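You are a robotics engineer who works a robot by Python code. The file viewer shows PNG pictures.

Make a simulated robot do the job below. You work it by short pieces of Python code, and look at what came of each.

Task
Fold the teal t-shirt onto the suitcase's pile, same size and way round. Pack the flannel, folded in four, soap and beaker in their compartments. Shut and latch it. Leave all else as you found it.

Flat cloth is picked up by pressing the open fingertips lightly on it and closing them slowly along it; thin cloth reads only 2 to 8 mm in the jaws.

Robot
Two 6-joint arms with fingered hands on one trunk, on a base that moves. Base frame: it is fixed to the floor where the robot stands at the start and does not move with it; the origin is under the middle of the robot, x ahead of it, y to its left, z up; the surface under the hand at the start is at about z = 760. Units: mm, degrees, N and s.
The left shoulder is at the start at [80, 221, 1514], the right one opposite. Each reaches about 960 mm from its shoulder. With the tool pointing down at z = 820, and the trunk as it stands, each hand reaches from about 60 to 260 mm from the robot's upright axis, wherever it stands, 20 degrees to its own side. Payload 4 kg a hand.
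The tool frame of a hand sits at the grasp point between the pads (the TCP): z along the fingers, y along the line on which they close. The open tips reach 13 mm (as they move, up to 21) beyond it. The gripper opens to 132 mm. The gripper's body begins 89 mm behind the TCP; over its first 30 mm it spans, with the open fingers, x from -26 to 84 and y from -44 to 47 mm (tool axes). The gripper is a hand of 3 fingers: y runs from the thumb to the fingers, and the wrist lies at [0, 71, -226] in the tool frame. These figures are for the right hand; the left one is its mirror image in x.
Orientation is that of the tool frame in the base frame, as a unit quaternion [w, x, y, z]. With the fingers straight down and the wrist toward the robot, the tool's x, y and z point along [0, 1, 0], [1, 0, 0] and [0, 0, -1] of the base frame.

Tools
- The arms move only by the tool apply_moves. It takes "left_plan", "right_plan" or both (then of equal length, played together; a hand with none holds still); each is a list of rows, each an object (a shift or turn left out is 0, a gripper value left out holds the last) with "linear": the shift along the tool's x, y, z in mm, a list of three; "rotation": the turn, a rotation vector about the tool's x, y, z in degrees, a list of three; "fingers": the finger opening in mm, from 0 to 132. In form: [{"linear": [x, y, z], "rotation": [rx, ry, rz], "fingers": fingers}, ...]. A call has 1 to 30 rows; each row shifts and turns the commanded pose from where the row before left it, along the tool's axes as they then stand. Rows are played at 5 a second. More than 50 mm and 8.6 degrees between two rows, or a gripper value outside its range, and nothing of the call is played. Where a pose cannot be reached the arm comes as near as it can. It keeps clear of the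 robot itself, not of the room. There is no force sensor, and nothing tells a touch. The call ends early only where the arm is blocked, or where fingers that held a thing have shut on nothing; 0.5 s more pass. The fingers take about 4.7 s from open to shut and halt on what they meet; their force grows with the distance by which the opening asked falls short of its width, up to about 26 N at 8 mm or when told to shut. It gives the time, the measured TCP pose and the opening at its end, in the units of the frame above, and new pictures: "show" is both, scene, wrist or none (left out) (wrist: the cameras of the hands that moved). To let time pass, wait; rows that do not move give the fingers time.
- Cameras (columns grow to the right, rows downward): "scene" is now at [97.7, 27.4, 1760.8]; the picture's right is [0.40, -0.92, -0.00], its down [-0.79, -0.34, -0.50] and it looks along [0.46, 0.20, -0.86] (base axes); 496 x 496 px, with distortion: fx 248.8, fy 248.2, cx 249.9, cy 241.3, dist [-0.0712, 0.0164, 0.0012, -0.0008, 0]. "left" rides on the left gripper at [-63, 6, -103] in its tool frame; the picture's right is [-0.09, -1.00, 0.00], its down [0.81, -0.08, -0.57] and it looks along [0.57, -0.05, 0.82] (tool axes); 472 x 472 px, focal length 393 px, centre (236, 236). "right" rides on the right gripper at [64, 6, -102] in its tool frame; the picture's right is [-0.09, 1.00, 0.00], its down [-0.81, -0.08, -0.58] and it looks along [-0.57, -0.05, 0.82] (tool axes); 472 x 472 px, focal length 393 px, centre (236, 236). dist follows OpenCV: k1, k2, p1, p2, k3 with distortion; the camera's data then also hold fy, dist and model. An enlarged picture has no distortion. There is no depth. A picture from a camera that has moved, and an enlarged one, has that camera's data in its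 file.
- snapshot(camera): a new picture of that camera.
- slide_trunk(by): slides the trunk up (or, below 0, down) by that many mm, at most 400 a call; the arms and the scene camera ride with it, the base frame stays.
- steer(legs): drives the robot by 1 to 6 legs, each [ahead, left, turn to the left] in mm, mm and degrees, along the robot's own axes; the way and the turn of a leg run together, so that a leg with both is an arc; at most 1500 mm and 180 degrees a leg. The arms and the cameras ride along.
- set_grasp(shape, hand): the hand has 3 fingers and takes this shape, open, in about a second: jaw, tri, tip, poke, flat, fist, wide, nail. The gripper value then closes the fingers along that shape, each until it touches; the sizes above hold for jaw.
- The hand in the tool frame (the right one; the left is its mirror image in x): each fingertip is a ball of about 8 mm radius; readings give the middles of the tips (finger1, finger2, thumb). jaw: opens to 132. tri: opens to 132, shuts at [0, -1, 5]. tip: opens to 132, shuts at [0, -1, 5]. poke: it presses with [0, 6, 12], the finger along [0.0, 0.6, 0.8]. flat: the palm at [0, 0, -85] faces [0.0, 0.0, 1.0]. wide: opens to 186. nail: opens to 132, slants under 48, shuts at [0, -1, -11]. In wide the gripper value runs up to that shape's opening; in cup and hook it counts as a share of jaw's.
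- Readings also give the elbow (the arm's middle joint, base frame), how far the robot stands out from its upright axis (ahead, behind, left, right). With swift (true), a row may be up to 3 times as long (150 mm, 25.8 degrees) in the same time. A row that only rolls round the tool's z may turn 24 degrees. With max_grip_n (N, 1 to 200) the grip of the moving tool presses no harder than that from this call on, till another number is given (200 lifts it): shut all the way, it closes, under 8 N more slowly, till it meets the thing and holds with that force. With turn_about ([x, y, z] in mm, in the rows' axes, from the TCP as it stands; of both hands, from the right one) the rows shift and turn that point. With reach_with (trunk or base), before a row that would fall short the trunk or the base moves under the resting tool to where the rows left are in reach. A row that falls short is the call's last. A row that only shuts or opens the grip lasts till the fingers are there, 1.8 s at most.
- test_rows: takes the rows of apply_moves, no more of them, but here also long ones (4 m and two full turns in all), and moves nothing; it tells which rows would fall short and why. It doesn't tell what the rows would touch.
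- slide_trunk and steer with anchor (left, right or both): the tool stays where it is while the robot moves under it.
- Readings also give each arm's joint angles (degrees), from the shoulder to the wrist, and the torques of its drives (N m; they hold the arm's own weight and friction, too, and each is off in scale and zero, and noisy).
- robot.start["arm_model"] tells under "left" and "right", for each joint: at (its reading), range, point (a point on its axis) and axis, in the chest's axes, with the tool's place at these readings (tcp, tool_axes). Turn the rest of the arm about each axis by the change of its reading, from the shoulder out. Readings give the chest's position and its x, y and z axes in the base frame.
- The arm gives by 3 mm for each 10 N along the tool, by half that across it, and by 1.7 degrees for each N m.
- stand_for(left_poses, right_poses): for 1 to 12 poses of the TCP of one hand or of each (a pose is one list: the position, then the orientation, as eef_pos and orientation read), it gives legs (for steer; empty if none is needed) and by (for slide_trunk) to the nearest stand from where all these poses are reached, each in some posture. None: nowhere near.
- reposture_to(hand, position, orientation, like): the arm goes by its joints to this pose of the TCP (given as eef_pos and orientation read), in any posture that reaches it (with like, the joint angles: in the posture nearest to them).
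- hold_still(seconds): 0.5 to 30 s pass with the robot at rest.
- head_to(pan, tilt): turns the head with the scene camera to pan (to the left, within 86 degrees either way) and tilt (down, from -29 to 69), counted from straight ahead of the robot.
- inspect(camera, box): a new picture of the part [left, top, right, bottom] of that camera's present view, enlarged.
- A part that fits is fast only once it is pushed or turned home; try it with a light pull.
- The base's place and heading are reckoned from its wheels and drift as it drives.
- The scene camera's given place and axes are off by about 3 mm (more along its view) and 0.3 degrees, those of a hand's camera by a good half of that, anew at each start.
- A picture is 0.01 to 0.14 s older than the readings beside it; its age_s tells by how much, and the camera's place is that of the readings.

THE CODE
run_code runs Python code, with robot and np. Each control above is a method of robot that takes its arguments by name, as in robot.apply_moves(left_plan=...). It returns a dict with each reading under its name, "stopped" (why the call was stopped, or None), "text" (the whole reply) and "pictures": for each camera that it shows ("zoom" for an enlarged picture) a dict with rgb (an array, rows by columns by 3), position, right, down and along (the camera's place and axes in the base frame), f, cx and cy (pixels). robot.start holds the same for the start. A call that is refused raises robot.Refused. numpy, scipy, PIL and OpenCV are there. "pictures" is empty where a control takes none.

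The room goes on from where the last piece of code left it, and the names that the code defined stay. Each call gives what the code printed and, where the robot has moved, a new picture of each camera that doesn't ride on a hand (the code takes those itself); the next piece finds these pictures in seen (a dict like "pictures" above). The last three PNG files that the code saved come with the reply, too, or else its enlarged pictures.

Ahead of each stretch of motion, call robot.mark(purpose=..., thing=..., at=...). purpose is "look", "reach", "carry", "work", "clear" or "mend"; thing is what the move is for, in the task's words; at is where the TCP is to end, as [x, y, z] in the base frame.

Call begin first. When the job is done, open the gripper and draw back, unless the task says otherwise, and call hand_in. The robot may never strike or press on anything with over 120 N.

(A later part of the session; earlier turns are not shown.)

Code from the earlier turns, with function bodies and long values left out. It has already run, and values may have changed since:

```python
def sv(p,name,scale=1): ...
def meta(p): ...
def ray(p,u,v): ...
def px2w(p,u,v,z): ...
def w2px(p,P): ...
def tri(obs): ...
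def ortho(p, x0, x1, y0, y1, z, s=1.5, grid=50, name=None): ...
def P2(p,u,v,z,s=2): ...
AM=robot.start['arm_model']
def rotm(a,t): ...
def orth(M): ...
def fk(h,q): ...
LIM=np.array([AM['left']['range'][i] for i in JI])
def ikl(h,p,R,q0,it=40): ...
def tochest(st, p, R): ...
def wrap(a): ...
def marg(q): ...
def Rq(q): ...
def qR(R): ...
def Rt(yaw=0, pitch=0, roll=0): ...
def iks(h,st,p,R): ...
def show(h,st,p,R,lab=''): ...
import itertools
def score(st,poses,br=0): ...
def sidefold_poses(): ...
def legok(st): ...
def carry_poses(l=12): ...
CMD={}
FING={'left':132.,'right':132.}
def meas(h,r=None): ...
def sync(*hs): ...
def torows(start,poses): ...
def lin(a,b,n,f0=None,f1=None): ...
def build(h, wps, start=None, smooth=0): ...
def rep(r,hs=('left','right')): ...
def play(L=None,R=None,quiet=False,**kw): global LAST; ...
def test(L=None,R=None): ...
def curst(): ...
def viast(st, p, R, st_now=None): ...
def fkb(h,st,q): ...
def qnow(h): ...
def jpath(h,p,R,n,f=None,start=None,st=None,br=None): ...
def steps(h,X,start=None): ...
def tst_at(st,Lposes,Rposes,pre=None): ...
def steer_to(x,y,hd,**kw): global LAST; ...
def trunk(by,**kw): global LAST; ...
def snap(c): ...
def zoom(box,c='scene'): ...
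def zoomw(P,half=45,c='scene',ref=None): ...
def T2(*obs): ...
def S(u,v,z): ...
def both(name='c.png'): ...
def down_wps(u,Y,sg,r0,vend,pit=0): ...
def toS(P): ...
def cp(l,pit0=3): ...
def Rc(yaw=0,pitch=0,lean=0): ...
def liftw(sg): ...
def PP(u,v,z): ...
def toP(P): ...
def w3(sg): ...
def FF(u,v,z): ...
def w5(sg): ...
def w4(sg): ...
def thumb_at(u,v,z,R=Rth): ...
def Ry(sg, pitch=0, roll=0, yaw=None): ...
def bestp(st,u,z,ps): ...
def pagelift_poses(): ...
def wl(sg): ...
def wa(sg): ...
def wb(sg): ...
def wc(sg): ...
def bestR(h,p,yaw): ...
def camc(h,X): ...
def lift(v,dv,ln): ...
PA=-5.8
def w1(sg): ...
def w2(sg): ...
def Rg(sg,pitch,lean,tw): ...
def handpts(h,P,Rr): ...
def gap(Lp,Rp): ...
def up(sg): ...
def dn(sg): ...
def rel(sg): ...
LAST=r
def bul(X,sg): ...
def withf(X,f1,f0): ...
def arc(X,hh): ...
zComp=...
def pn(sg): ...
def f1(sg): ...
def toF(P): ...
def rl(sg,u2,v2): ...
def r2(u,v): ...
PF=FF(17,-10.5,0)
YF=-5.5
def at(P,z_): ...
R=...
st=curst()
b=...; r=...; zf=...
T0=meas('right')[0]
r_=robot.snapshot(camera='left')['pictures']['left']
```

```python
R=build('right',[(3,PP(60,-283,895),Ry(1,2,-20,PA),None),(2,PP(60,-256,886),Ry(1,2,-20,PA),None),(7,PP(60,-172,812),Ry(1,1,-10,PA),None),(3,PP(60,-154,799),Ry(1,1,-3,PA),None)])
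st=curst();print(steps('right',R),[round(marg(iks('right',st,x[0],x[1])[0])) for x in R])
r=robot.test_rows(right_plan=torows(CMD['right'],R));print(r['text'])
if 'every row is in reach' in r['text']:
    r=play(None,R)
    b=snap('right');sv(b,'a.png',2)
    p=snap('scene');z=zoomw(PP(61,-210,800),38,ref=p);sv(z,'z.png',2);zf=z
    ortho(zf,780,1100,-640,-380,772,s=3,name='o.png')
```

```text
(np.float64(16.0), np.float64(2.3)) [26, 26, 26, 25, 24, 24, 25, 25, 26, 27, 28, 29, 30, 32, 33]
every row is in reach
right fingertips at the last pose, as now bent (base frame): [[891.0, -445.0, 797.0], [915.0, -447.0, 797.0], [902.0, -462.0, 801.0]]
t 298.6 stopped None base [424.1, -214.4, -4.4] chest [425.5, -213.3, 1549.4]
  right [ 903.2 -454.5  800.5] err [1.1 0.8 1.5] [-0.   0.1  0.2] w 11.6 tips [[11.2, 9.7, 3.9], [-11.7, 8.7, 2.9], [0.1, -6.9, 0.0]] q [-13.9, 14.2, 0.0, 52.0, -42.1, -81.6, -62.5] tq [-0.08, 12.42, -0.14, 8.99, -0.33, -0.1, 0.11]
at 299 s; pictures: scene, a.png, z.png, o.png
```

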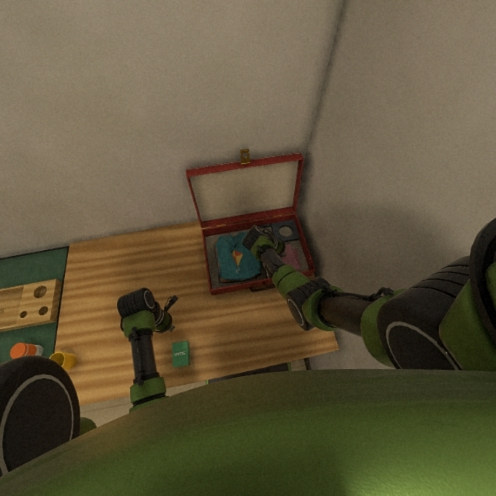

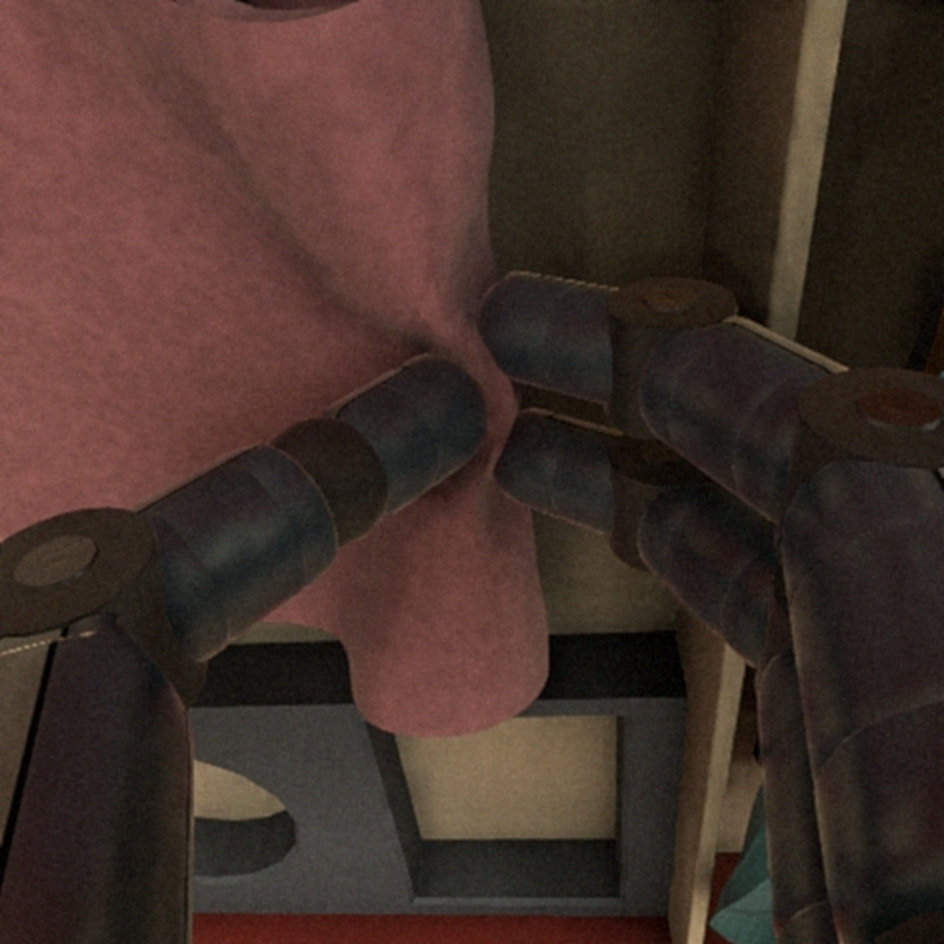

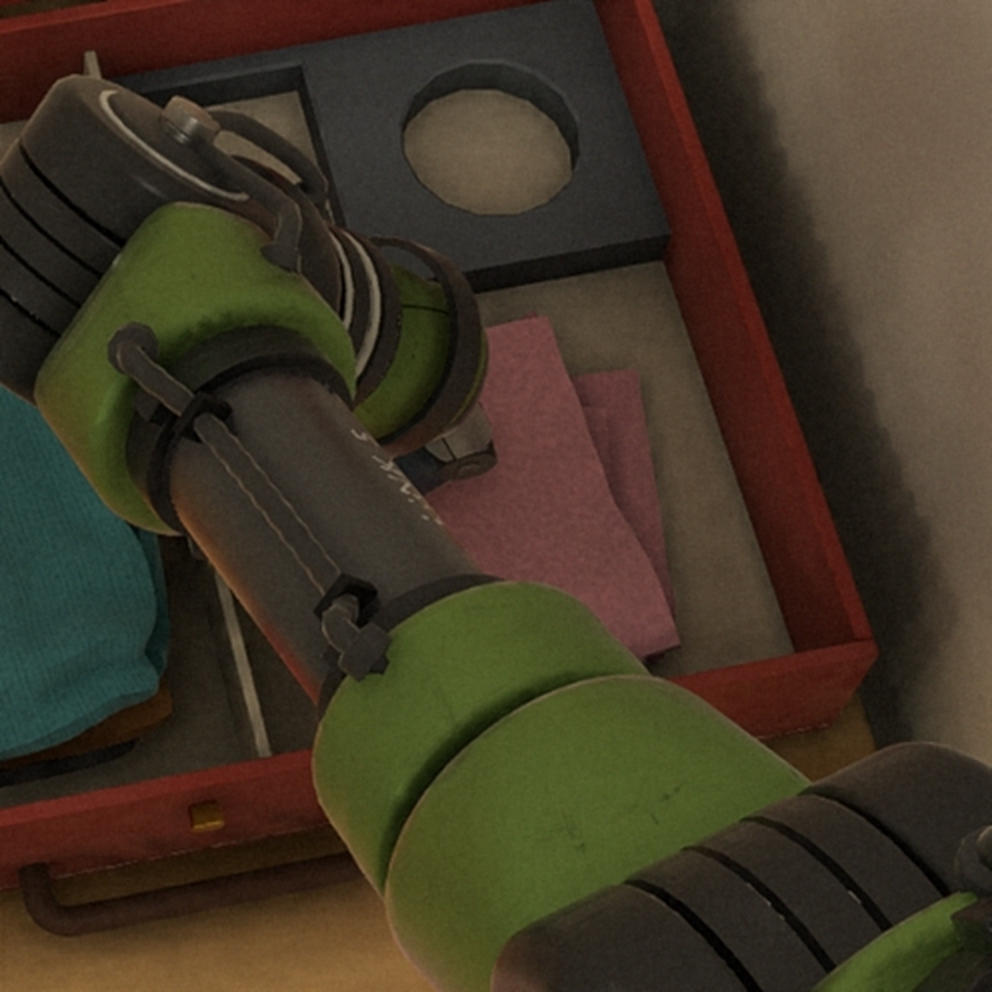

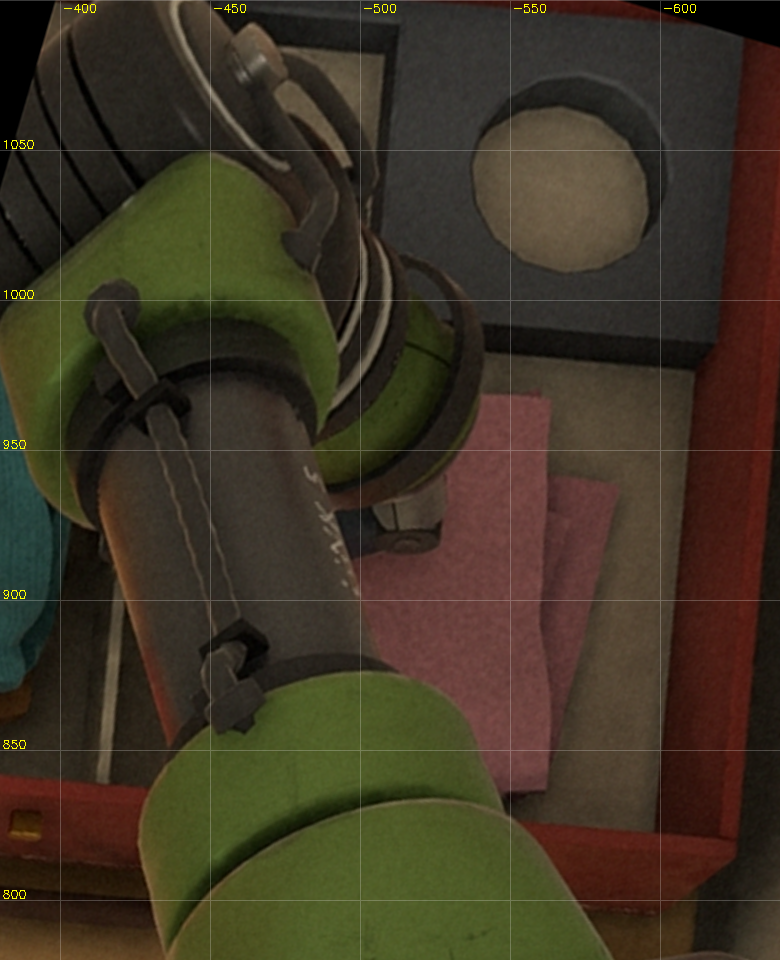

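```python
z1=zoomw([890,-560,772],20,ref=p);sv(z1,'z1.png',2)
for lab,uv,z_ in [('top far',(550,318),776),('top near',(680,643),776),('bot far',(638,370),770),('bot far2',(605,407),772),('bot edge',(672,600),770),('bot far edge',(575,377),770)]:
    print(lab,toP(P2(zf,*uv,z_)))
```

```text
top far [ 132.3 -255. ]
top near [   4.4 -265.7]
bot far [ 109.2 -281.9]
bot far2 [  96.4 -265.9]
bot edge [  22.2 -269.2]
bot far edge [ 110.7 -259.2]
at 299 s; pictures: z1.png
```

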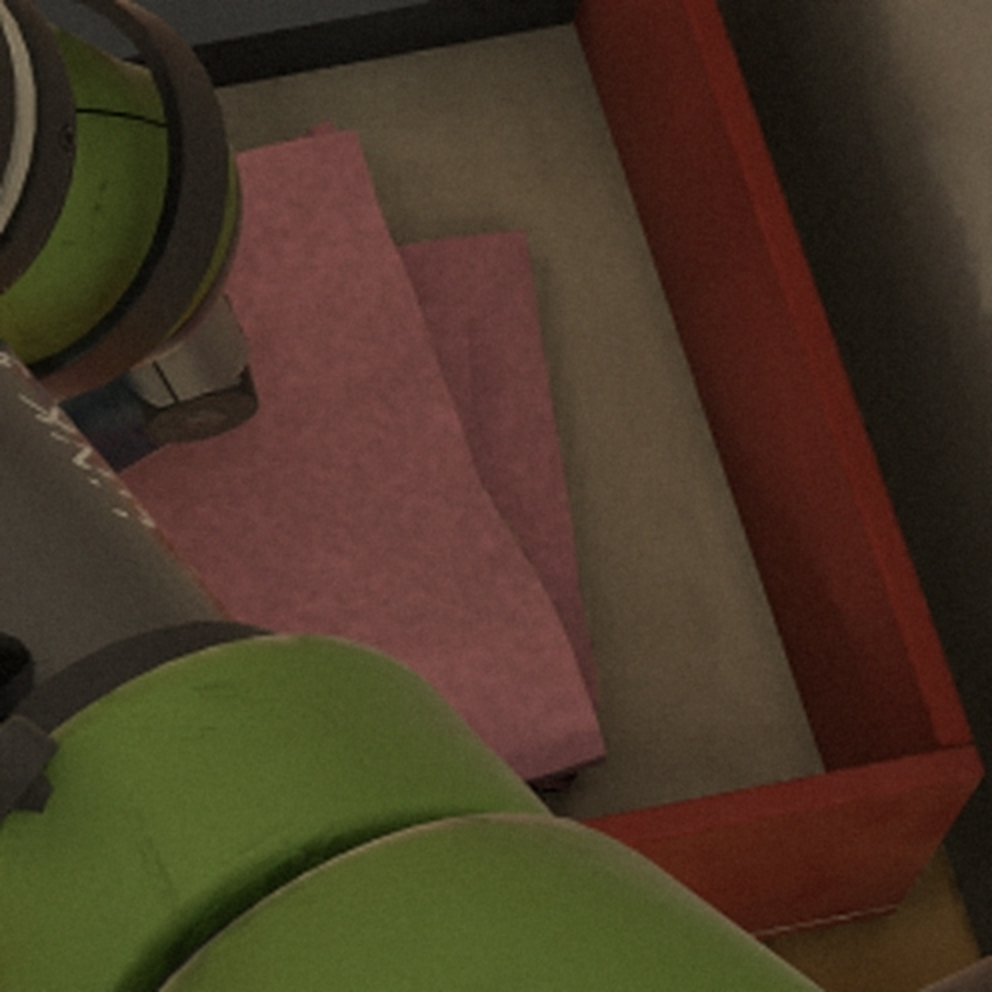

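```python
zs=zoomw([648,3,780],22,ref=p);sv(zs,'a.png',2)
zb=zoomw([724,432,800],22,ref=p);sv(zb,'b.png',2)
a=snap('left');za=zoom([40,320,160,440],'left');sv(za,'c.png',2)
```

```text
at 299 s; pictures: a.png, b.png, c.png
```

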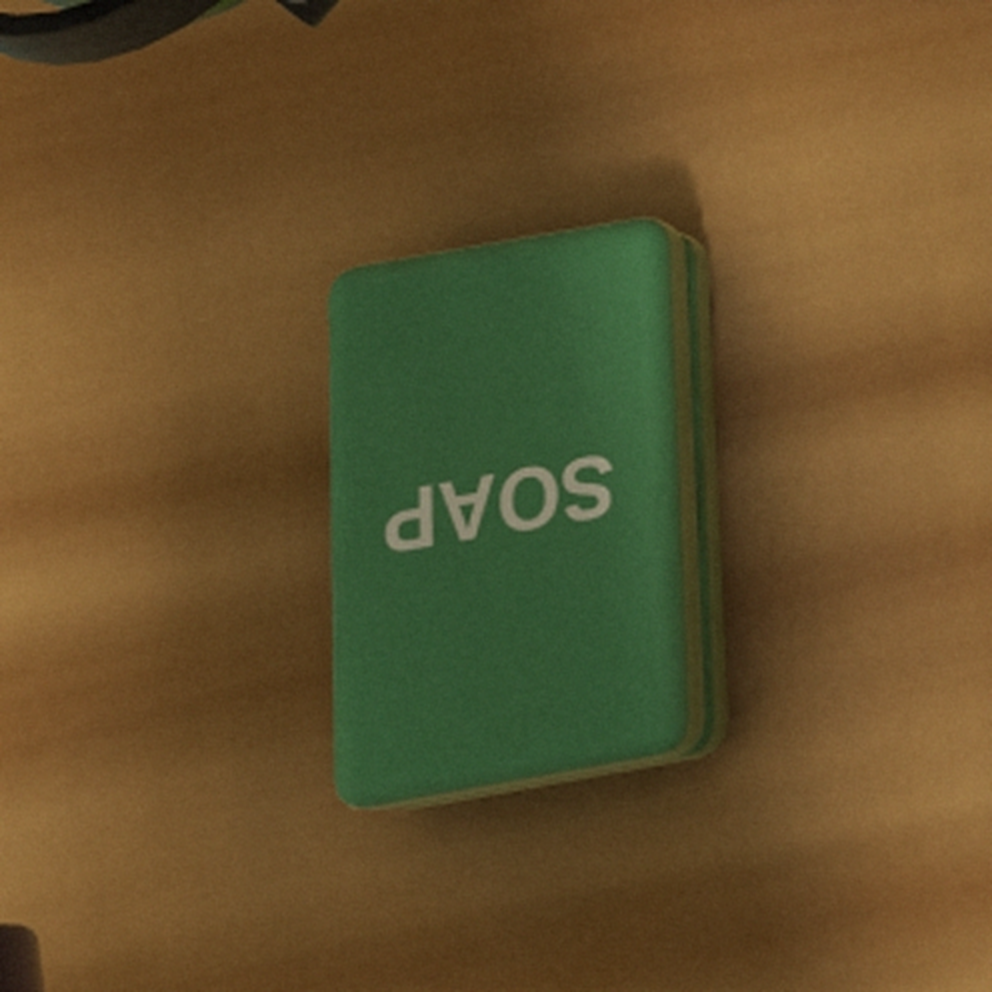

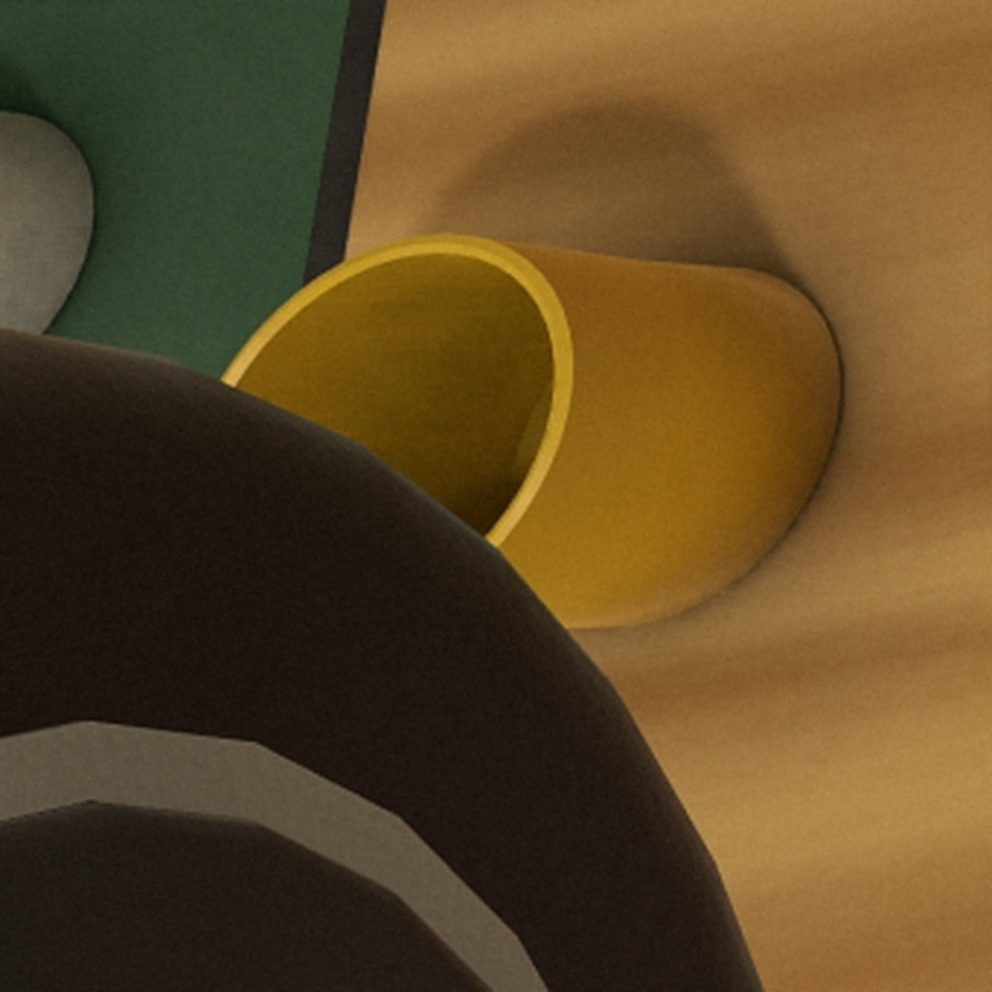

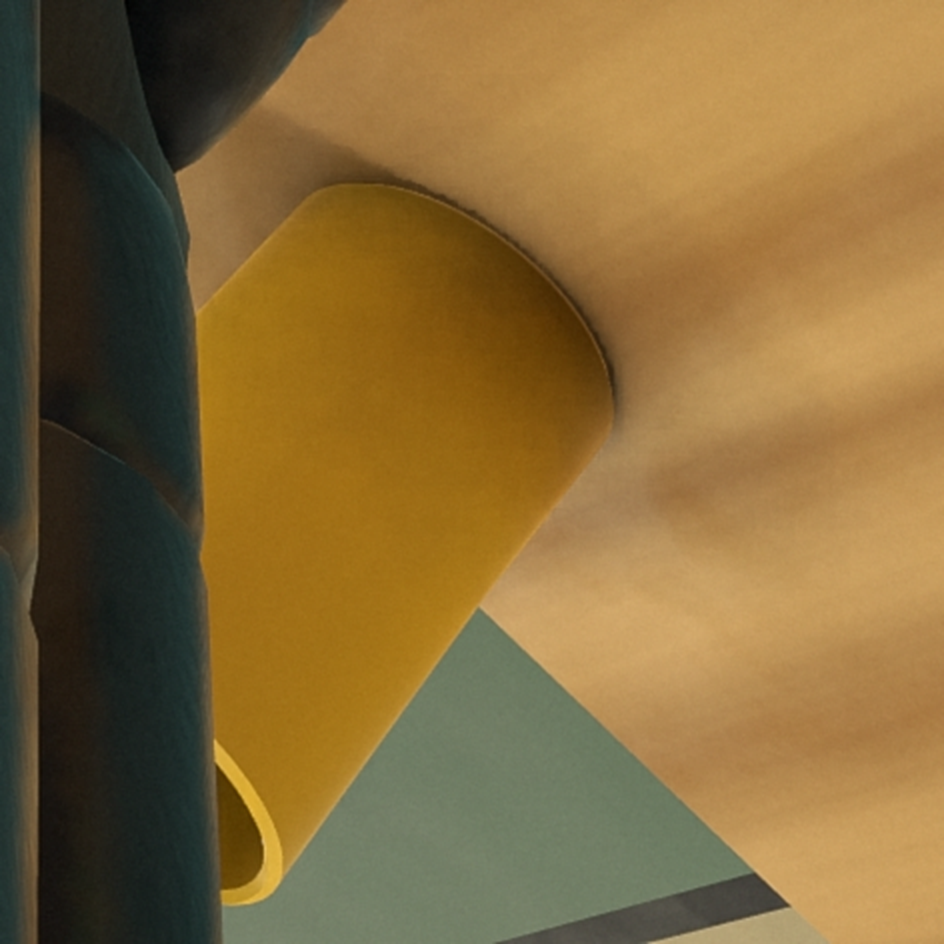

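```python
def fitc(pts):
    P=np.array(pts)[:,:2];A=np.c_[2*P,np.ones(len(P))];s_=np.linalg.lstsq(A,(P**2).sum(1),rcond=None)[0];c=s_[:2];R_=np.sqrt(s_[2]+c@c)
    return np.round(c,1),round(2*R_,1),round(np.abs(np.linalg.norm(P-c,axis=1)-R_).max(),1)
base=[(770,273),(820,310),(842,370),(835,440),(800,510),(740,578),(670,618),(600,628)]
print('base',fitc([P2(zb,*uv,759.5) for uv in base]))
rim=[(222,380),(270,315),(340,262),(440,235),(510,248),(560,300),(574,370),(555,460),(497,546)]
for z_ in (830,835,840,845): print('rim',z_,fitc([P2(zb,*uv,z_) for uv in rim]))
print('base from hand',fitc([P2(za,*uv,759.5) for uv in [(330,186),(400,186),(480,225),(560,290),(605,360),(612,420)]]))
for z_ in (785,790,795):
    C=[P2(zs,*uv,z_) for uv in [(328,274),(668,212),(688,752),(335,814)]]
    print(z_,[np.round(c[:2],1).tolist() for c in C],np.round(np.mean(C,0),1),[round(np.linalg.norm(C[i]-C[(i+1)%4]),1) for i in range(4)],np.degrees(np.arctan2(*(C[0]+C[1]-C[2]-C[3])[[1,0]])))
print('soap bottom right',P2(zs,706,238,760),P2(zs,727,755,760))
hole=[(401,145),(415,95),(450,68),(490,61),(540,76),(570,105),(579,140),(570,180),(540,207),(500,215),(455,207),(420,185)]
for z_ in (785,790,797): print('hole',z_,fitc([P2(zf,*uv,z_) for uv in hole]))
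print('hole floor',[ (z_,fitc([P2(zf,*uv,z_) for uv in [(407,125),(435,97),(480,88),(525,98),(558,125),(572,160)]])) for z_ in (763,767,771)])
for lab,A,B in [('hole far L top',(249,237),(621,897)),('hole far R top',(401,212),(413,897)),('near L top',(294,430),(618,716)),('far L floor',(257,260),(616,839)),('far R floor',(398,235),(421,839))]:
    X,e=T2((zComp,*A),(b,*B));print(lab,X,toP(X),e)
```

```text
base (array([732.6, 429.9]), np.float64(61.0), np.float64(0.3))
rim 830 (array([734. , 434.1]), np.float64(64.7), np.float64(0.3))
rim 835 (array([732.9, 430.6]), np.float64(64.4), np.float64(0.3))
rim 840 (array([731.7, 427.1]), np.float64(64.1), np.float64(0.3))
rim 845 (array([730.6, 423.7]), np.float64(63.7), np.float64(0.3))
base from hand (array([734.1, 431.4]), np.float64(59.3), np.float64(0.4))
785 [[690.8, 24.4], [683.8, -35.1], [597.6, -23.6], [605.5, 35.5]] [644.4   0.3 785. ] [np.float64(59.9), np.float64(86.9), np.float64(59.6), np.float64(86.1)] -7.487320092468408
790 [[690.0, 23.2], [682.9, -36.0], [597.2, -24.6], [605.0, 34.1]] [643.8  -0.8 790. ] [np.float64(59.6), np.float64(86.5), np.float64(59.3), np.float64(85.7)] -7.487320092468388
795 [[689.1, 21.9], [682.1, -37.0], [596.8, -25.6], [604.6, 32.8]] [643.2  -2.  795. ] [np.float64(59.3), np.float64(86.0), np.float64(59.0), np.float64(85.2)] -7.4873200924683925
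soap bottom right [681.5 -36.  760. ] [597.2 -24.8 760. ]
hole 785 (array([1035.2, -565.9]), np.float64(65.3), np.float64(0.7))
hole 790 (array([1032.6, -564.3]), np.float64(65.0), np.float64(0.7))
hole 797 (array([1029., -562.]), np.float64(64.6), np.float64(0.7))
hole floor [(763, (array([1037.3, -567.5]), np.float64(64.7), np.float64(0.4))), (767, (array([1035.3, -566.2]), np.float64(64.4), np.float64(0.4))), (771, (array([1033.3, -564.9]), np.float64(64.2), np.float64(0.4)))]
hole far L top [1092.2 -447.1  781.6] [ 248.3 -126.7] 1.3
hole far R top [1085.8 -510.8  781.9] [ 248.3 -190.7] 0.2
near L top [1003.8 -439.2  780.5] [ 159.5 -127.7] 1.2
far L floor [1089.5 -448.6  765.2] [ 245.7 -128.4] 3.8
far R floor [1086.5 -510.9  762.7] [ 249.  -190.7] 0.8
at 299 s; pictures: none, as the robot has not moved
```

```python
for z_ in (795,800,805,810,815):
    print(z_,'hand R edge',toP(P2(b,808,5,z_))[1],toP(P2(b,770,320,z_))[1],'L edge',toP(P2(b,845,5,z_))[1],toP(P2(b,797,330,z_))[1],'| scene R edge',toP(P2(zComp,371,834,z_))[1],toP(P2(zComp,215,203,z_))[1],'L',toP(P2(zComp,361,836,z_))[1],toP(P2(zComp,205,203,z_))[1])
print('div base',toP(P2(b,705,100,763)),toP(P2(b,680,625,763)))
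print('foam far edge',toP(P2(zComp,228,222,781.5)),toP(P2(zComp,665,150,781.5)),toP(P2(b,668,915,781.5)),'foam left',toP(P2(b,685,698,781.5)))
print('hole',[toP(P2(zComp,*uv,781.5)).tolist() for uv in [(249,237),(401,212),(456,400),(294,430)]])
print('hole hand',[toP(P2(b,*uv,781.5)).tolist() for uv in [(621,897),(413,897),(618,716)]])
# finger shape from a hand picture: rays cut with the thumb's plane
def tool_pt(pic,uv,pose,x=0):
    o,d_=ray(pic,(uv[0]+.5)/2-.5,(uv[1]+.5)/2-.5);P,Rr=pose;o=Rr.T@(o-P);d_=Rr.T@d_
    return np.round(o+d_*(x-o[0])/d_[0],1)
pose=meas('right')
print('w50 thumb',[tool_pt(b,uv,pose).tolist() for uv in [(1213-944,410),(1125-944,485),(1040-944,560),(955-944,640)]])
print('w50 finger',[tool_pt(b,uv,pose,12).tolist() for uv in [(1625-944,305),(1785-944,335),(1850-944,380)]])
```

```text
795 hand R edge -110.9 -110.1 L edge -106.8 -106.1 | scene R edge -117.7 -115.3 L -114.0 -111.3
800 hand R edge -112.4 -111.6 L edge -108.5 -107.8 | scene R edge -117.0 -114.5 L -113.3 -110.6
805 hand R edge -113.9 -113.2 L edge -110.2 -109.5 | scene R edge -116.2 -113.8 L -112.6 -109.9
810 hand R edge -115.4 -114.7 L edge -111.8 -111.3 | scene R edge -115.5 -113.1 L -111.9 -109.2
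815 hand R edge -116.9 -116.2 L edge -113.5 -113.0 | scene R edge -114.8 -112.4 L -111.2 -108.5
div base [  26.4 -115.3] [ 147.5 -111.6]
foam far edge [ 257.2 -120.6] [ 257.4 -304.9] [ 259.  -111.1] foam left [ 152.1 -113. ]
hole [[248.6, -127.5], [248.6, -190.9], [159.7, -192.5], [158.7, -126.9]]
hole hand [[247.8, -125.9], [249.2, -190.7], [158.6, -128.4]]
w50 thumb [[0.0, -33.8, 8.8], [-0.0, -42.4, -10.9], [0.0, -48.6, -26.3], [0.0, -53.3, -39.5]]
w50 finger [[12.0, 31.9, 9.1], [12.0, 50.2, -4.8], [12.0, 53.0, -17.9]]
at 299 s; pictures: none, as the robot has not moved
```

```python
SOAP=np.array([643.8,-0.8]);BK=np.array([733.,430.3]);SH=PP(203.7,-159.2,0)[:2];BH=np.array([1037.,-567.])
def Rb(az,tilt): return Ry(1,tilt,0,az)
def legR(st):
    Rz=rotm([0,0,1],np.radians(st[2]))[:2,:2];d_=Rz.T@(np.array([543,-550])-st[:2]);q=np.abs(d_)-np.array([290,255])+60
    return np.linalg.norm(np.maximum(q,0))-60-25
print('now leg',legR(np.array(curst())))
res=[]
for st in itertools.product((440,460,480),(-215,),(-5,-10,-15,-20),(1420,1460,1500)):
    st=np.array(st,float)
    s1=score(st,[('left',at(BH,825),Rb(-35,28)),('left',at(BH,925),Rb(-35,28))])
    s2=max(score(st,[('left',at(BK,821),Rb(az,28)),('left',at(BK,930),Rb(az,28))]) for az in (20,40,60))
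    s3=score(st,[('right',at(SH,797),Ry(1,0,6,PA)),('right',at(SH,900),Ry(1,0,6,PA))])
    s4=score(st,[('right',at(SOAP,788),Ry(1,0,0,-7.5)),('right',at(SOAP,860),Ry(1,10,0,-7.5))])
    s5=score(st,[('right',at(SOAP,788),Ry(-1,0,0,-7.5)),('right',at(SOAP,860),Ry(-1,10,0,-7.5))])
    s6=score(st,[('left',at(SH,797),Ry(1,0,6,PA)),('left',at(SOAP,788),Ry(1,0,0,-7.5))])
    print(st,round(legR(st)),'Lhole',round(s1),'Lbk',round(s2),'Rhole',round(s3),'Rsoap+',round(s4),'Rsoap-',round(s5),'Lsoap',round(s6))
```

```text
now leg 45.489011203075734
[ 440. -215.   -5. 1420.] 45 Lhole -99 Lbk 19 Rhole 12 Rsoap+ -19 Rsoap- 1 Lsoap -99
[ 440. -215.   -5. 1460.] 45 Lhole -99 Lbk 24 Rhole 17 Rsoap+ -12 Rsoap- 1 Lsoap -99
[ 440. -215.   -5. 1500.] 45 Lhole -99 Lbk 24 Rhole -99 Rsoap+ -7 Rsoap- 0 Lsoap -99
[ 440. -215.  -10. 1420.] 32 Lhole -99 Lbk 16 Rhole 13 Rsoap+ -17 Rsoap- 4 Lsoap -99
[ 440. -215.  -10. 1460.] 32 Lhole -99 Lbk 16 Rhole 6 Rsoap+ -10 Rsoap- 4 Lsoap -99
[ 440. -215.  -10. 1500.] 32 Lhole -99 Lbk 16 Rhole -99 Rsoap+ -99 Rsoap- 4 Lsoap -99
[ 440. -215.  -15. 1420.] 17 Lhole 3 Lbk 8 Rhole 11 Rsoap+ -16 Rsoap- 7 Lsoap -99
[ 440. -215.  -15. 1460.] 17 Lhole -99 Lbk 8 Rhole -99 Rsoap+ -9 Rsoap- 7 Lsoap -99
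[ 440. -215.  -15. 1500.] 17 Lhole -99 Lbk 8 Rhole -99 Rsoap+ -99 Rsoap- 7 Lsoap -99
[ 440. -215.  -20. 1420.] 0 Lhole 17 Lbk 0 Rhole -99 Rsoap+ -15 Rsoap- 10 Lsoap -4
[ 440. -215.  -20. 1460.] 0 Lhole -11 Lbk 0 Rhole -99 Rsoap+ -8 Rsoap- 10 Lsoap -99
[ 440. -215.  -20. 1500.] 0 Lhole -99 Lbk 0 Rhole -99 Rsoap+ -99 Rsoap- 11 Lsoap -99
[ 460. -215.   -5. 1420.] 46 Lhole -99 Lbk 17 Rhole 10 Rsoap+ -20 Rsoap- -2 Lsoap -99
[ 460. -215.   -5. 1460.] 46 Lhole -99 Lbk 21 Rhole 16 Rsoap+ -13 Rsoap- -3 Lsoap -99
[ 460. -215.   -5. 1500.] 46 Lhole -99 Lbk 21 Rhole 10 Rsoap+ -5 Rsoap- -4 Lsoap -99
[ 460. -215.  -10. 1420.] 35 Lhole -6 Lbk 13 Rhole 12 Rsoap+ -18 Rsoap- 1 Lsoap -99
[ 460. -215.  -10. 1460.] 35 Lhole -99 Lbk 13 Rhole 17 Rsoap+ -11 Rsoap- 1 Lsoap -99
[ 460. -215.  -10. 1500.] 35 Lhole -99 Lbk 13 Rhole -99 Rsoap+ -99 Rsoap- 0 Lsoap -99
[ 460. -215.  -15. 1420.] 22 Lhole 13 Lbk 5 Rhole 13 Rsoap+ -17 Rsoap- 4 Lsoap -99
[ 460. -215.  -15. 1460.] 22 Lhole -99 Lbk 5 Rhole 5 Rsoap+ -10 Rsoap- 4 Lsoap -99
[ 460. -215.  -15. 1500.] 22 Lhole -99 Lbk 5 Rhole -99 Rsoap+ -99 Rsoap- 4 Lsoap -99
[ 460. -215.  -20. 1420.] 6 Lhole 23 Lbk -2 Rhole 11 Rsoap+ -16 Rsoap- 7 Lsoap -3
[ 460. -215.  -20. 1460.] 6 Lhole 7 Lbk -2 Rhole -99 Rsoap+ -9 Rsoap- 7 Lsoap -99
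[ 460. -215.  -20. 1500.] 6 Lhole -99 Lbk -2 Rhole -99 Rsoap+ -99 Rsoap- 7 Lsoap -99
[ 480. -215.   -5. 1420.] 48 Lhole -99 Lbk 15 Rhole 9 Rsoap+ -20 Rsoap- -5 Lsoap -99
[ 480. -215.   -5. 1460.] 48 Lhole -99 Lbk 18 Rhole 14 Rsoap+ -13 Rsoap- -6 Lsoap -99
[ 480. -215.   -5. 1500.] 48 Lhole -99 Lbk 18 Rhole 20 Rsoap+ -6 Rsoap- -8 Lsoap -99
[ 480. -215.  -10. 1420.] 39 Lhole 8 Lbk 10 Rhole 10 Rsoap+ -19 Rsoap- -2 Lsoap -99
[ 480. -215.  -10. 1460.] 39 Lhole -99 Lbk 10 Rhole 15 Rsoap+ -12 Rsoap- -3 Lsoap -99
[ 480. -215.  -10. 1500.] 39 Lhole -99 Lbk 10 Rhole 10 Rsoap+ -5 Rsoap- -4 Lsoap -99
[ 480. -215.  -15. 1420.] 27 Lhole 20 Lbk 2 Rhole 11 Rsoap+ -18 Rsoap- 1 Lsoap -2
[ 480. -215.  -15. 1460.] 27 Lhole 1 Lbk 2 Rhole 17 Rsoap+ -11 Rsoap- 0 Lsoap -99
[ 480. -215.  -15. 1500.] 27 Lhole -99 Lbk 2 Rhole -99 Rsoap+ -99 Rsoap- 0 Lsoap -99
[ 480. -215.  -20. 1420.] 13 Lhole 28 Lbk -5 Rhole 13 Rsoap+ -17 Rsoap- 4 Lsoap -4
[ 480. -215.  -20. 1460.] 13 Lhole 15 Lbk -5 Rhole 5 Rsoap+ -10 Rsoap- 4 Lsoap -1
[ 480. -215.  -20. 1500.] 13 Lhole -99 Lbk -5 Rhole -99 Rsoap+ -99 Rsoap- 4 Lsoap -99
at 299 s; pictures: none, as the robot has not moved
```

```python
for zt in (1545,1480,1430):
    st=(424.1,-214.4,-4.4,zt);print(st)
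    for pt in (0,-10,-20): show('right',st,at(SOAP,788),Ry(-1,pt,0,-7.5),' soap %d'%pt)
    show('right',st,at(SOAP,860),Ry(-1,-5,8,-7.5),' soap up')
    for az in (20,40,60): show('left',st,at(BK,821),Rb(az,30),' bk %d'%az)
for st in [(480,-215,-13,1420),(480,-215,-13,1400),(485,-215,-11,1400)]:
    print(st,legR(np.array(st)))
    show('right',st,at(SH,797),Ry(1,10,6,PA),' sh');show('right',st,at(SH,900),Ry(1,10,6,PA),' sh up')
    show('left',st,at(BH,825),Rb(-35,30),' bh');show('left',st,at(BH,930),Rb(-35,30),' bh up');show('left',st,np.array([880,-150,960.]),Rb(-10,30),' mid')
for k in ('left','right'): print(np.round(AM[k]['point'],1))
```

```text
(424.1, -214.4, -4.4, 1545)
 soap 0 right [-73.   8.  59.  19. -29. 153.] m 19 alt m 3 elbow [ 525. -352. 1180.] wrist [ 636.  -73. 1013.]
 soap -10 right [-68.  11.  55.  37. -35. 139.] m 33 alt m 21 elbow [ 540. -342. 1185.] wrist [ 674.  -78. 1009.]
 soap -20 right [-63.  15.  47.  51. -41. 129.] m 43 alt m 35 elbow [ 562. -324. 1194.] wrist [712. -82. 999.]
 soap up right [-69.   0.  79.  29. -37. 147.] m 25 alt m 13 elbow [ 508. -402. 1171.] wrist [ 651. -105. 1072.]
 bk 20 left [ 85.  23.  38.  41. -90.   8.] m 22 alt m 0 elbow [ 556.  181. 1216.] wrist [ 604.  457. 1015.]
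 bk 40 left [ 84.  12.  54.  48. -80.  25.] m 23 alt m 17 elbow [ 547.  118. 1188.] wrist [ 603.  410. 1015.]
 bk 60 left [ 80.   5.  63.  53. -65.  41.] m 27 alt m 27 elbow [ 542.   71. 1175.] wrist [ 617.  366. 1015.]
(424.1, -214.4, -4.4, 1480)
 soap 0 right [-73.   4.  76.  14. -42. 159.] m 13 alt m -2 elbow [ 514. -380. 1109.] wrist [ 636.  -72. 1013.]
 soap -10 right [-68.   6.  73.  28. -46. 151.] m 21 alt m 12 elbow [ 526. -370. 1111.] wrist [ 674.  -77. 1009.]
 soap -20 right [-63.   9.  68.  41. -51. 144.] m 28 alt m 25 elbow [ 541. -358. 1116.] wrist [712. -82. 999.]
 soap up right [-69.  -2.  92.  24. -48. 154.] m 18 alt m 8 elbow [ 503. -414. 1104.] wrist [ 651. -105. 1072.]
 bk 20 left [  85.   16.   61.   42. -102.   18.] m 13 alt m 10 elbow [ 548.  137. 1130.] wrist [ 604.  457. 1015.]
 bk 40 left [ 84.   7.  72.  48. -89.  35.] m 23 alt m 23 elbow [ 541.   87. 1114.] wrist [ 602.  411. 1015.]
 bk 60 left [ 80.   1.  80.  49. -73.  51.] m 27 alt m 27 elbow [ 536.   45. 1106.] wrist [ 617.  367. 1015.]
(424.1, -214.4, -4.4, 1430)
 soap 0 right [-73.   2.  87.  12. -50. 162.] m 10 alt m -4 elbow [ 510. -390. 1057.] wrist [ 635.  -72. 1013.]
 soap -10 right [-68.   4.  84.  25. -54. 156.] m 16 alt m 9 elbow [ 520. -381. 1059.] wrist [ 674.  -77. 1009.]
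 soap -20 right [-63.   7.  79.  37. -58. 151.] m 21 alt m 21 elbow [ 534. -370. 1062.] wrist [712. -82. 999.]
 soap up right [-69.  -2. 101.  21. -55. 158.] m 14 alt m 5 elbow [ 502. -415. 1054.] wrist [ 651. -105. 1072.]
 bk 20 left [  85.   13.   73.   43. -109.   25.] m 6 alt m 6 elbow [ 546.  123. 1074.] wrist [ 604.  457. 1015.]
 bk 40 left [ 84.   6.  83.  48. -95.  41.] m 20 alt m 20 elbow [ 539.   76. 1061.] wrist [ 602.  411. 1015.]
 bk 60 left [ 80.  -1.  90.  47. -79.  58.] m 27 alt m 27 elbow [ 533.   35. 1055.] wrist [ 616.  367. 1015.]
(480, -215, -13, 1420) 32.242055279390286
 sh right [-16.  19.  68. -35. -85. -75.] m 30 alt m 19 elbow [ 671. -440. 1079.] wrist [1010. -424. 1025.]
 sh up right [-16.  19.  85. -36. -99. -85.] m 16 alt m 16 elbow [ 670. -440. 1079.] wrist [1010. -424. 1128.]
 bh left [-36.  34.  43.  45. -49.  71.] m 41 alt m 29 elbow [ 771. -199. 1133.] wrist [ 986. -443. 1020.]
 bh up left [-36.  31.  67.  36. -64.  87.] m 51 alt m 20 elbow [ 759. -185. 1118.] wrist [ 986. -444. 1125.]
 mid left [ -2. -31. 140.  38. -79.  86.] m 7 alt m 7 elbow [ 457.   24. 1079.] wrist [ 781.  -61. 1155.]
(480, -215, -13, 1400) 32.242055279390286
 sh right [-16.  19.  72. -35. -88. -77.] m 27 alt m 19 elbow [ 668. -440. 1058.] wrist [1010. -424. 1025.]
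 sh up right [ -16.   19.   88.  -36. -102.  -87.] m 13 alt m 13 elbow [ 673. -439. 1060.] wrist [1010. -424. 1128.]
 bh left [-36.  33.  49.  43. -52.  75.] m 47 alt m 27 elbow [ 766. -193. 1106.] wrist [ 986. -443. 1020.]
 bh up left [-36.  31.  70.  36. -67.  89.] m 48 alt m 20 elbow [ 760. -185. 1098.] wrist [ 986. -444. 1125.]
 mid left [ -2. -30. 143.  38. -82.  89.] m 4 alt m 4 elbow [ 462.   23. 1056.] wrist [ 781.  -61. 1155.]
(485, -215, -11, 1400) 37.77818472312782
 sh right [-13.  16.  75. -35. -89. -78.] m 26 alt m 19 elbow [ 668. -439. 1052.] wrist [1010. -424. 1025.]
 sh up right [ -13.   18.   91.  -36. -102.  -88.] m 13 alt m 13 elbow [ 675. -439. 1055.] wrist [1010. -424. 1128.]
 bh left [-38.  34.  47.  43. -51.  74.] m 45 alt m 27 elbow [ 768. -193. 1111.] wrist [ 986. -443. 1020.]
 bh up left [-38.  32.  68.  36. -66.  88.] m 49 alt m 20 elbow [ 760. -185. 1102.] wrist [ 986. -444. 1125.]
 mid left [ -5. -29. 143.  37. -82.  90.] m 4 alt m 4 elbow [ 465.   29. 1055.] wrist [ 781.  -61. 1155.]
[[  74.4  220.1  104.1]
 [  74.8  220.1    0.5]
 [ 147.9  220.2  -85. ]
 [ 347.3  220.2 -259.9]
 [ 441.1  220.3 -327.8]
 [ 663.8  220.3 -395. ]
 [ 619.1  220.3 -448.9]]
[[  74.4 -221.6  103.9]
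 [  74.8 -221.5    0.3]
 [ 136.9 -203.3  -91.7]
 [ 311.5 -152.  -284.6]
 [ 406.3 -124.2 -345. ]
 [ 624.3  -60.  -394.6]
 [ 579.6  -60.  -448.5]]
at 299 s; pictures: none, as the robot has not moved
```

```python
print(CMD, FING)
s=snap('scene'); sv(s,'s.png',2)
a,b=both('c.png')
ortho(s,500,1250,-650,550,785,s=1.2,name='o.png')
rep(LAST)
```

```text
{'left': (array([770.,  20., 900.]), array([[-0.6,  0.8,  0.3],
       [ 0.8,  0.5,  0.2],
       [ 0. ,  0.4, -0.9]])), 'right': (array([ 902.1, -455.3,  799. ]), array([[-1. ,  0.1,  0. ],
       [ 0.1,  1. , -0.1],
       [-0. , -0.1, -1. ]]))} {'left': 28, 'right': 0.0}
t 298.6 stopped None base [424.1, -214.4, -4.4] chest [425.5, -213.3, 1549.4]
  left [770.3  20.4 899.4] err [ 0.3  0.4 -0.6] [ 0.  -0.1  0.1] w 28.5 tips [[-12.6, 22.1, 5.7], [11.3, 21.9, 5.2], [0.3, -22.9, 3.6]] q [6.9, -22.4, 0.0, 109.9, 9.9, -102.4, 33.7] tq [0.82, 0.4, -0.65, 6.98, 0.15, -0.23, -0.1]
  right [ 903.2 -454.5  800.5] err [1.1 0.8 1.5] [-0.   0.1  0.2] w 11.6 tips [[11.2, 9.7, 3.9], [-11.7, 8.7, 2.9], [0.1, -6.9, 0.0]] q [-13.9, 14.2, 0.0, 52.0, -42.1, -81.6, -62.5] tq [-0.08, 12.42, -0.14, 8.99, -0.33, -0.1, 0.11]
at 299 s; pictures: s.png, c.png, o.png
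```

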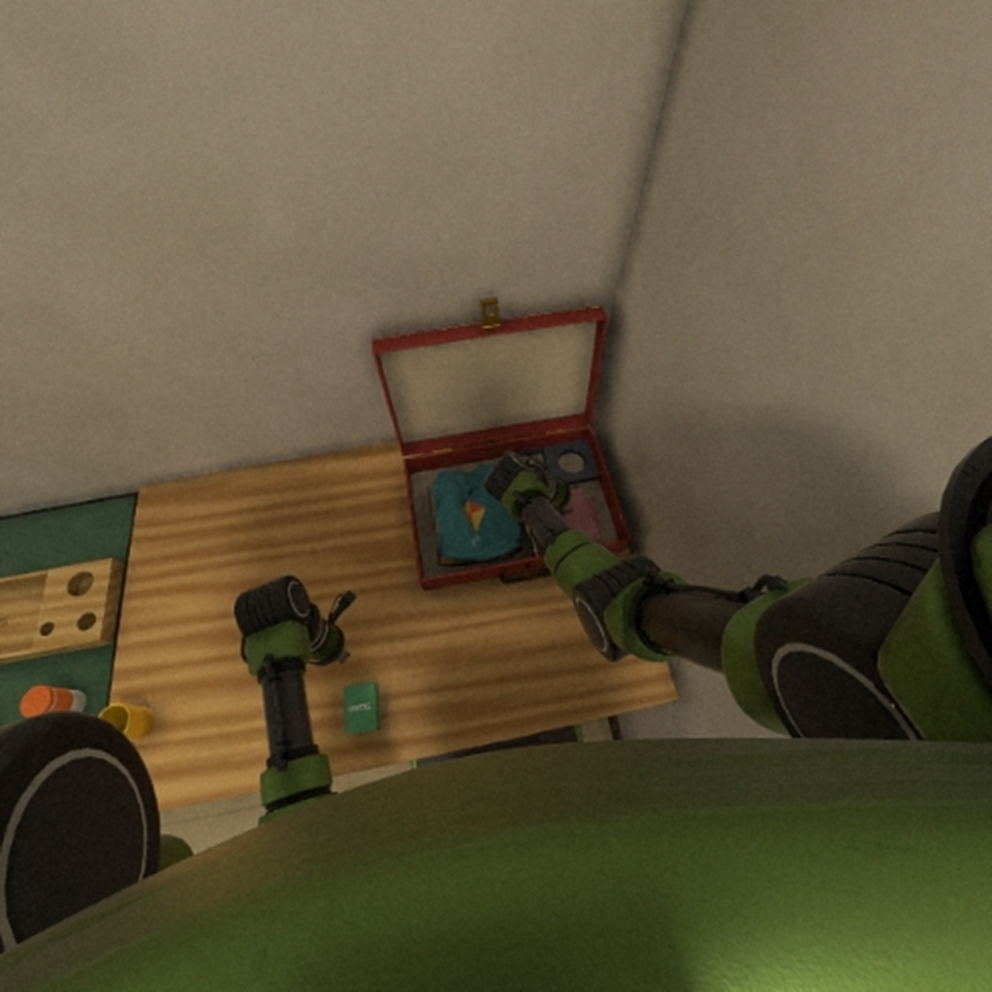

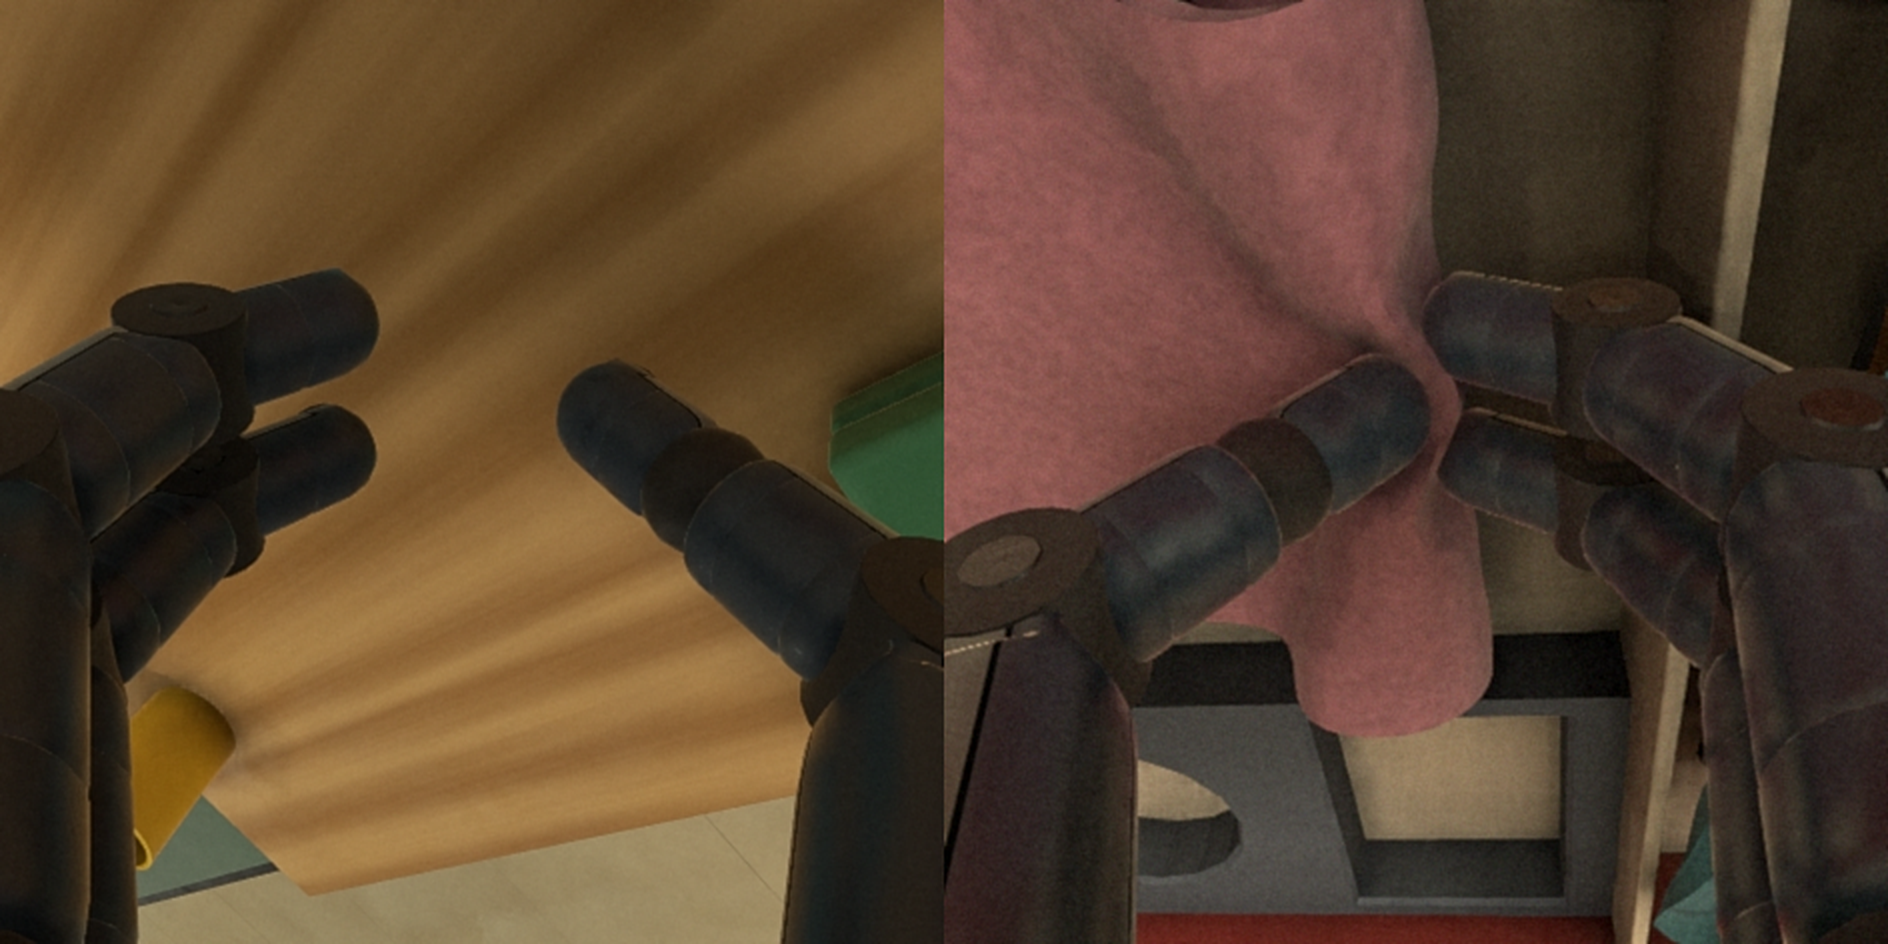

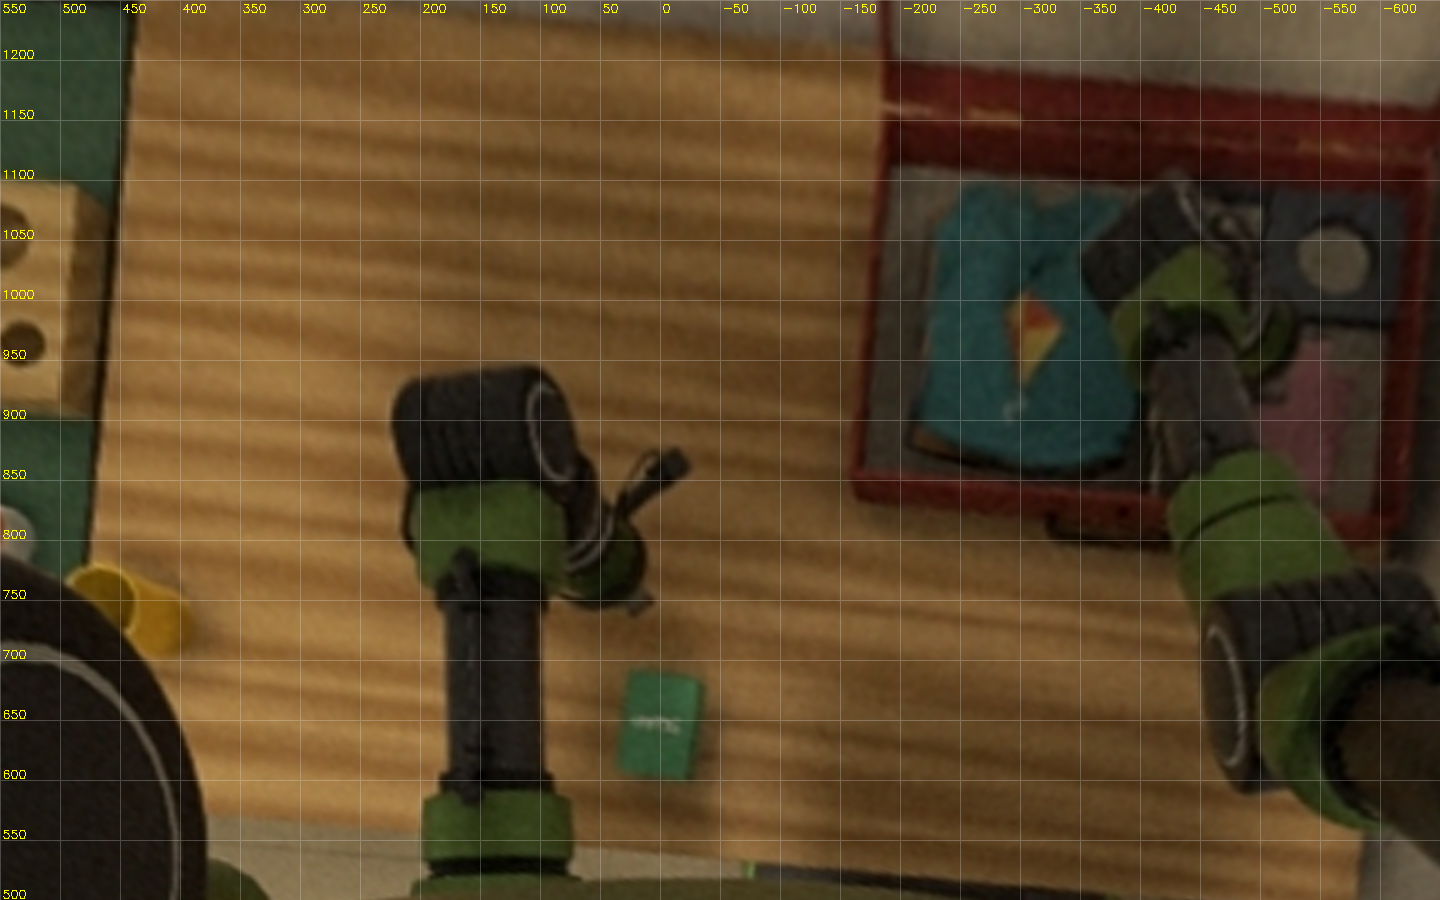

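```python
st=curst();print(st,LIM)
SOAP=np.array([643.8,-0.8]);BK=np.array([733,430.3])
for sg,pt in ((1,10),(1,0),(-1,-10),(-1,0),(-1,10)):
    show('right',st,at(SOAP,786),Ry(sg,pt,0,-7.5),f'soap {sg} {pt}')
for az in (30,40,50,60,70):
    show('left',st,at(BK,823),Rb(az,28),f'bk {az}')
p0,R0r=CMD['right']
R=build('right',[(4,p0+np.array([0,-2,0]),None,30),(1,None,None,30),(2,p0+np.array([0,-2,20]),None,30),(3,p0+np.array([0,-2,100]),None,30)])
r=robot.test_rows(right_plan=torows(CMD['right'],R));print(r['text'][:300])
```

```text
(424.1, -214.4, -4.4, 1545.4) [[-107.  107.]
 [ -66.  124.]
 [   2.  147.]
 [-164.  164.]
 [-115.  115.]
 [-172.  172.]]
soap 1 10 right out of reach
soap 1 0 right out of reach
soap -1 -10 right [-68.  11.  54.  37. -34. 139.] m 33 alt m 21 elbow [ 541. -340. 1186.] wrist [ 674.  -78. 1007.]
soap -1 0 right [-73.   9.  58.  19. -29. 152.] m 20 alt m 3 elbow [ 526. -351. 1181.] wrist [ 636.  -73. 1011.]
soap -1 10 right [-79.   8.  59.  -5. -25. 172.] m 0 alt m -11 elbow [ 515. -354. 1179.] wrist [ 597.  -68. 1007.]
bk 30 left [ 84.  17.  47.  44. -87.  19.] m 23 alt m 11 elbow [ 553.  148. 1200.] wrist [ 607.  437. 1021.]
bk 40 left [ 83.  13.  54.  47. -81.  27.] m 24 alt m 19 elbow [ 549.  120. 1189.] wrist [ 608.  415. 1021.]
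bk 50 left [ 82.   9.  59.  50. -74.  35.] m 25 alt m 25 elbow [ 546.   96. 1182.] wrist [ 612.  393. 1021.]
bk 60 left [ 80.   6.  64.  51. -66.  44.] m 27 alt m 27 elbow [ 544.   75. 1177.] wrist [ 620.  372. 1021.]
bk 70 left [ 78.   3.  67.  51. -58.  52.] m 29 alt m 29 elbow [ 542.   58. 1174.] wrist [ 632.  353. 1021.]
every row is in reach
right fingertips at the last pose, as now bent (base frame): [[892.0, -447.0, 897.0], [916.0, -449.0, 897.0], [902.0, -464.0, 901.0]]
at 299 s; pictures: scene
```

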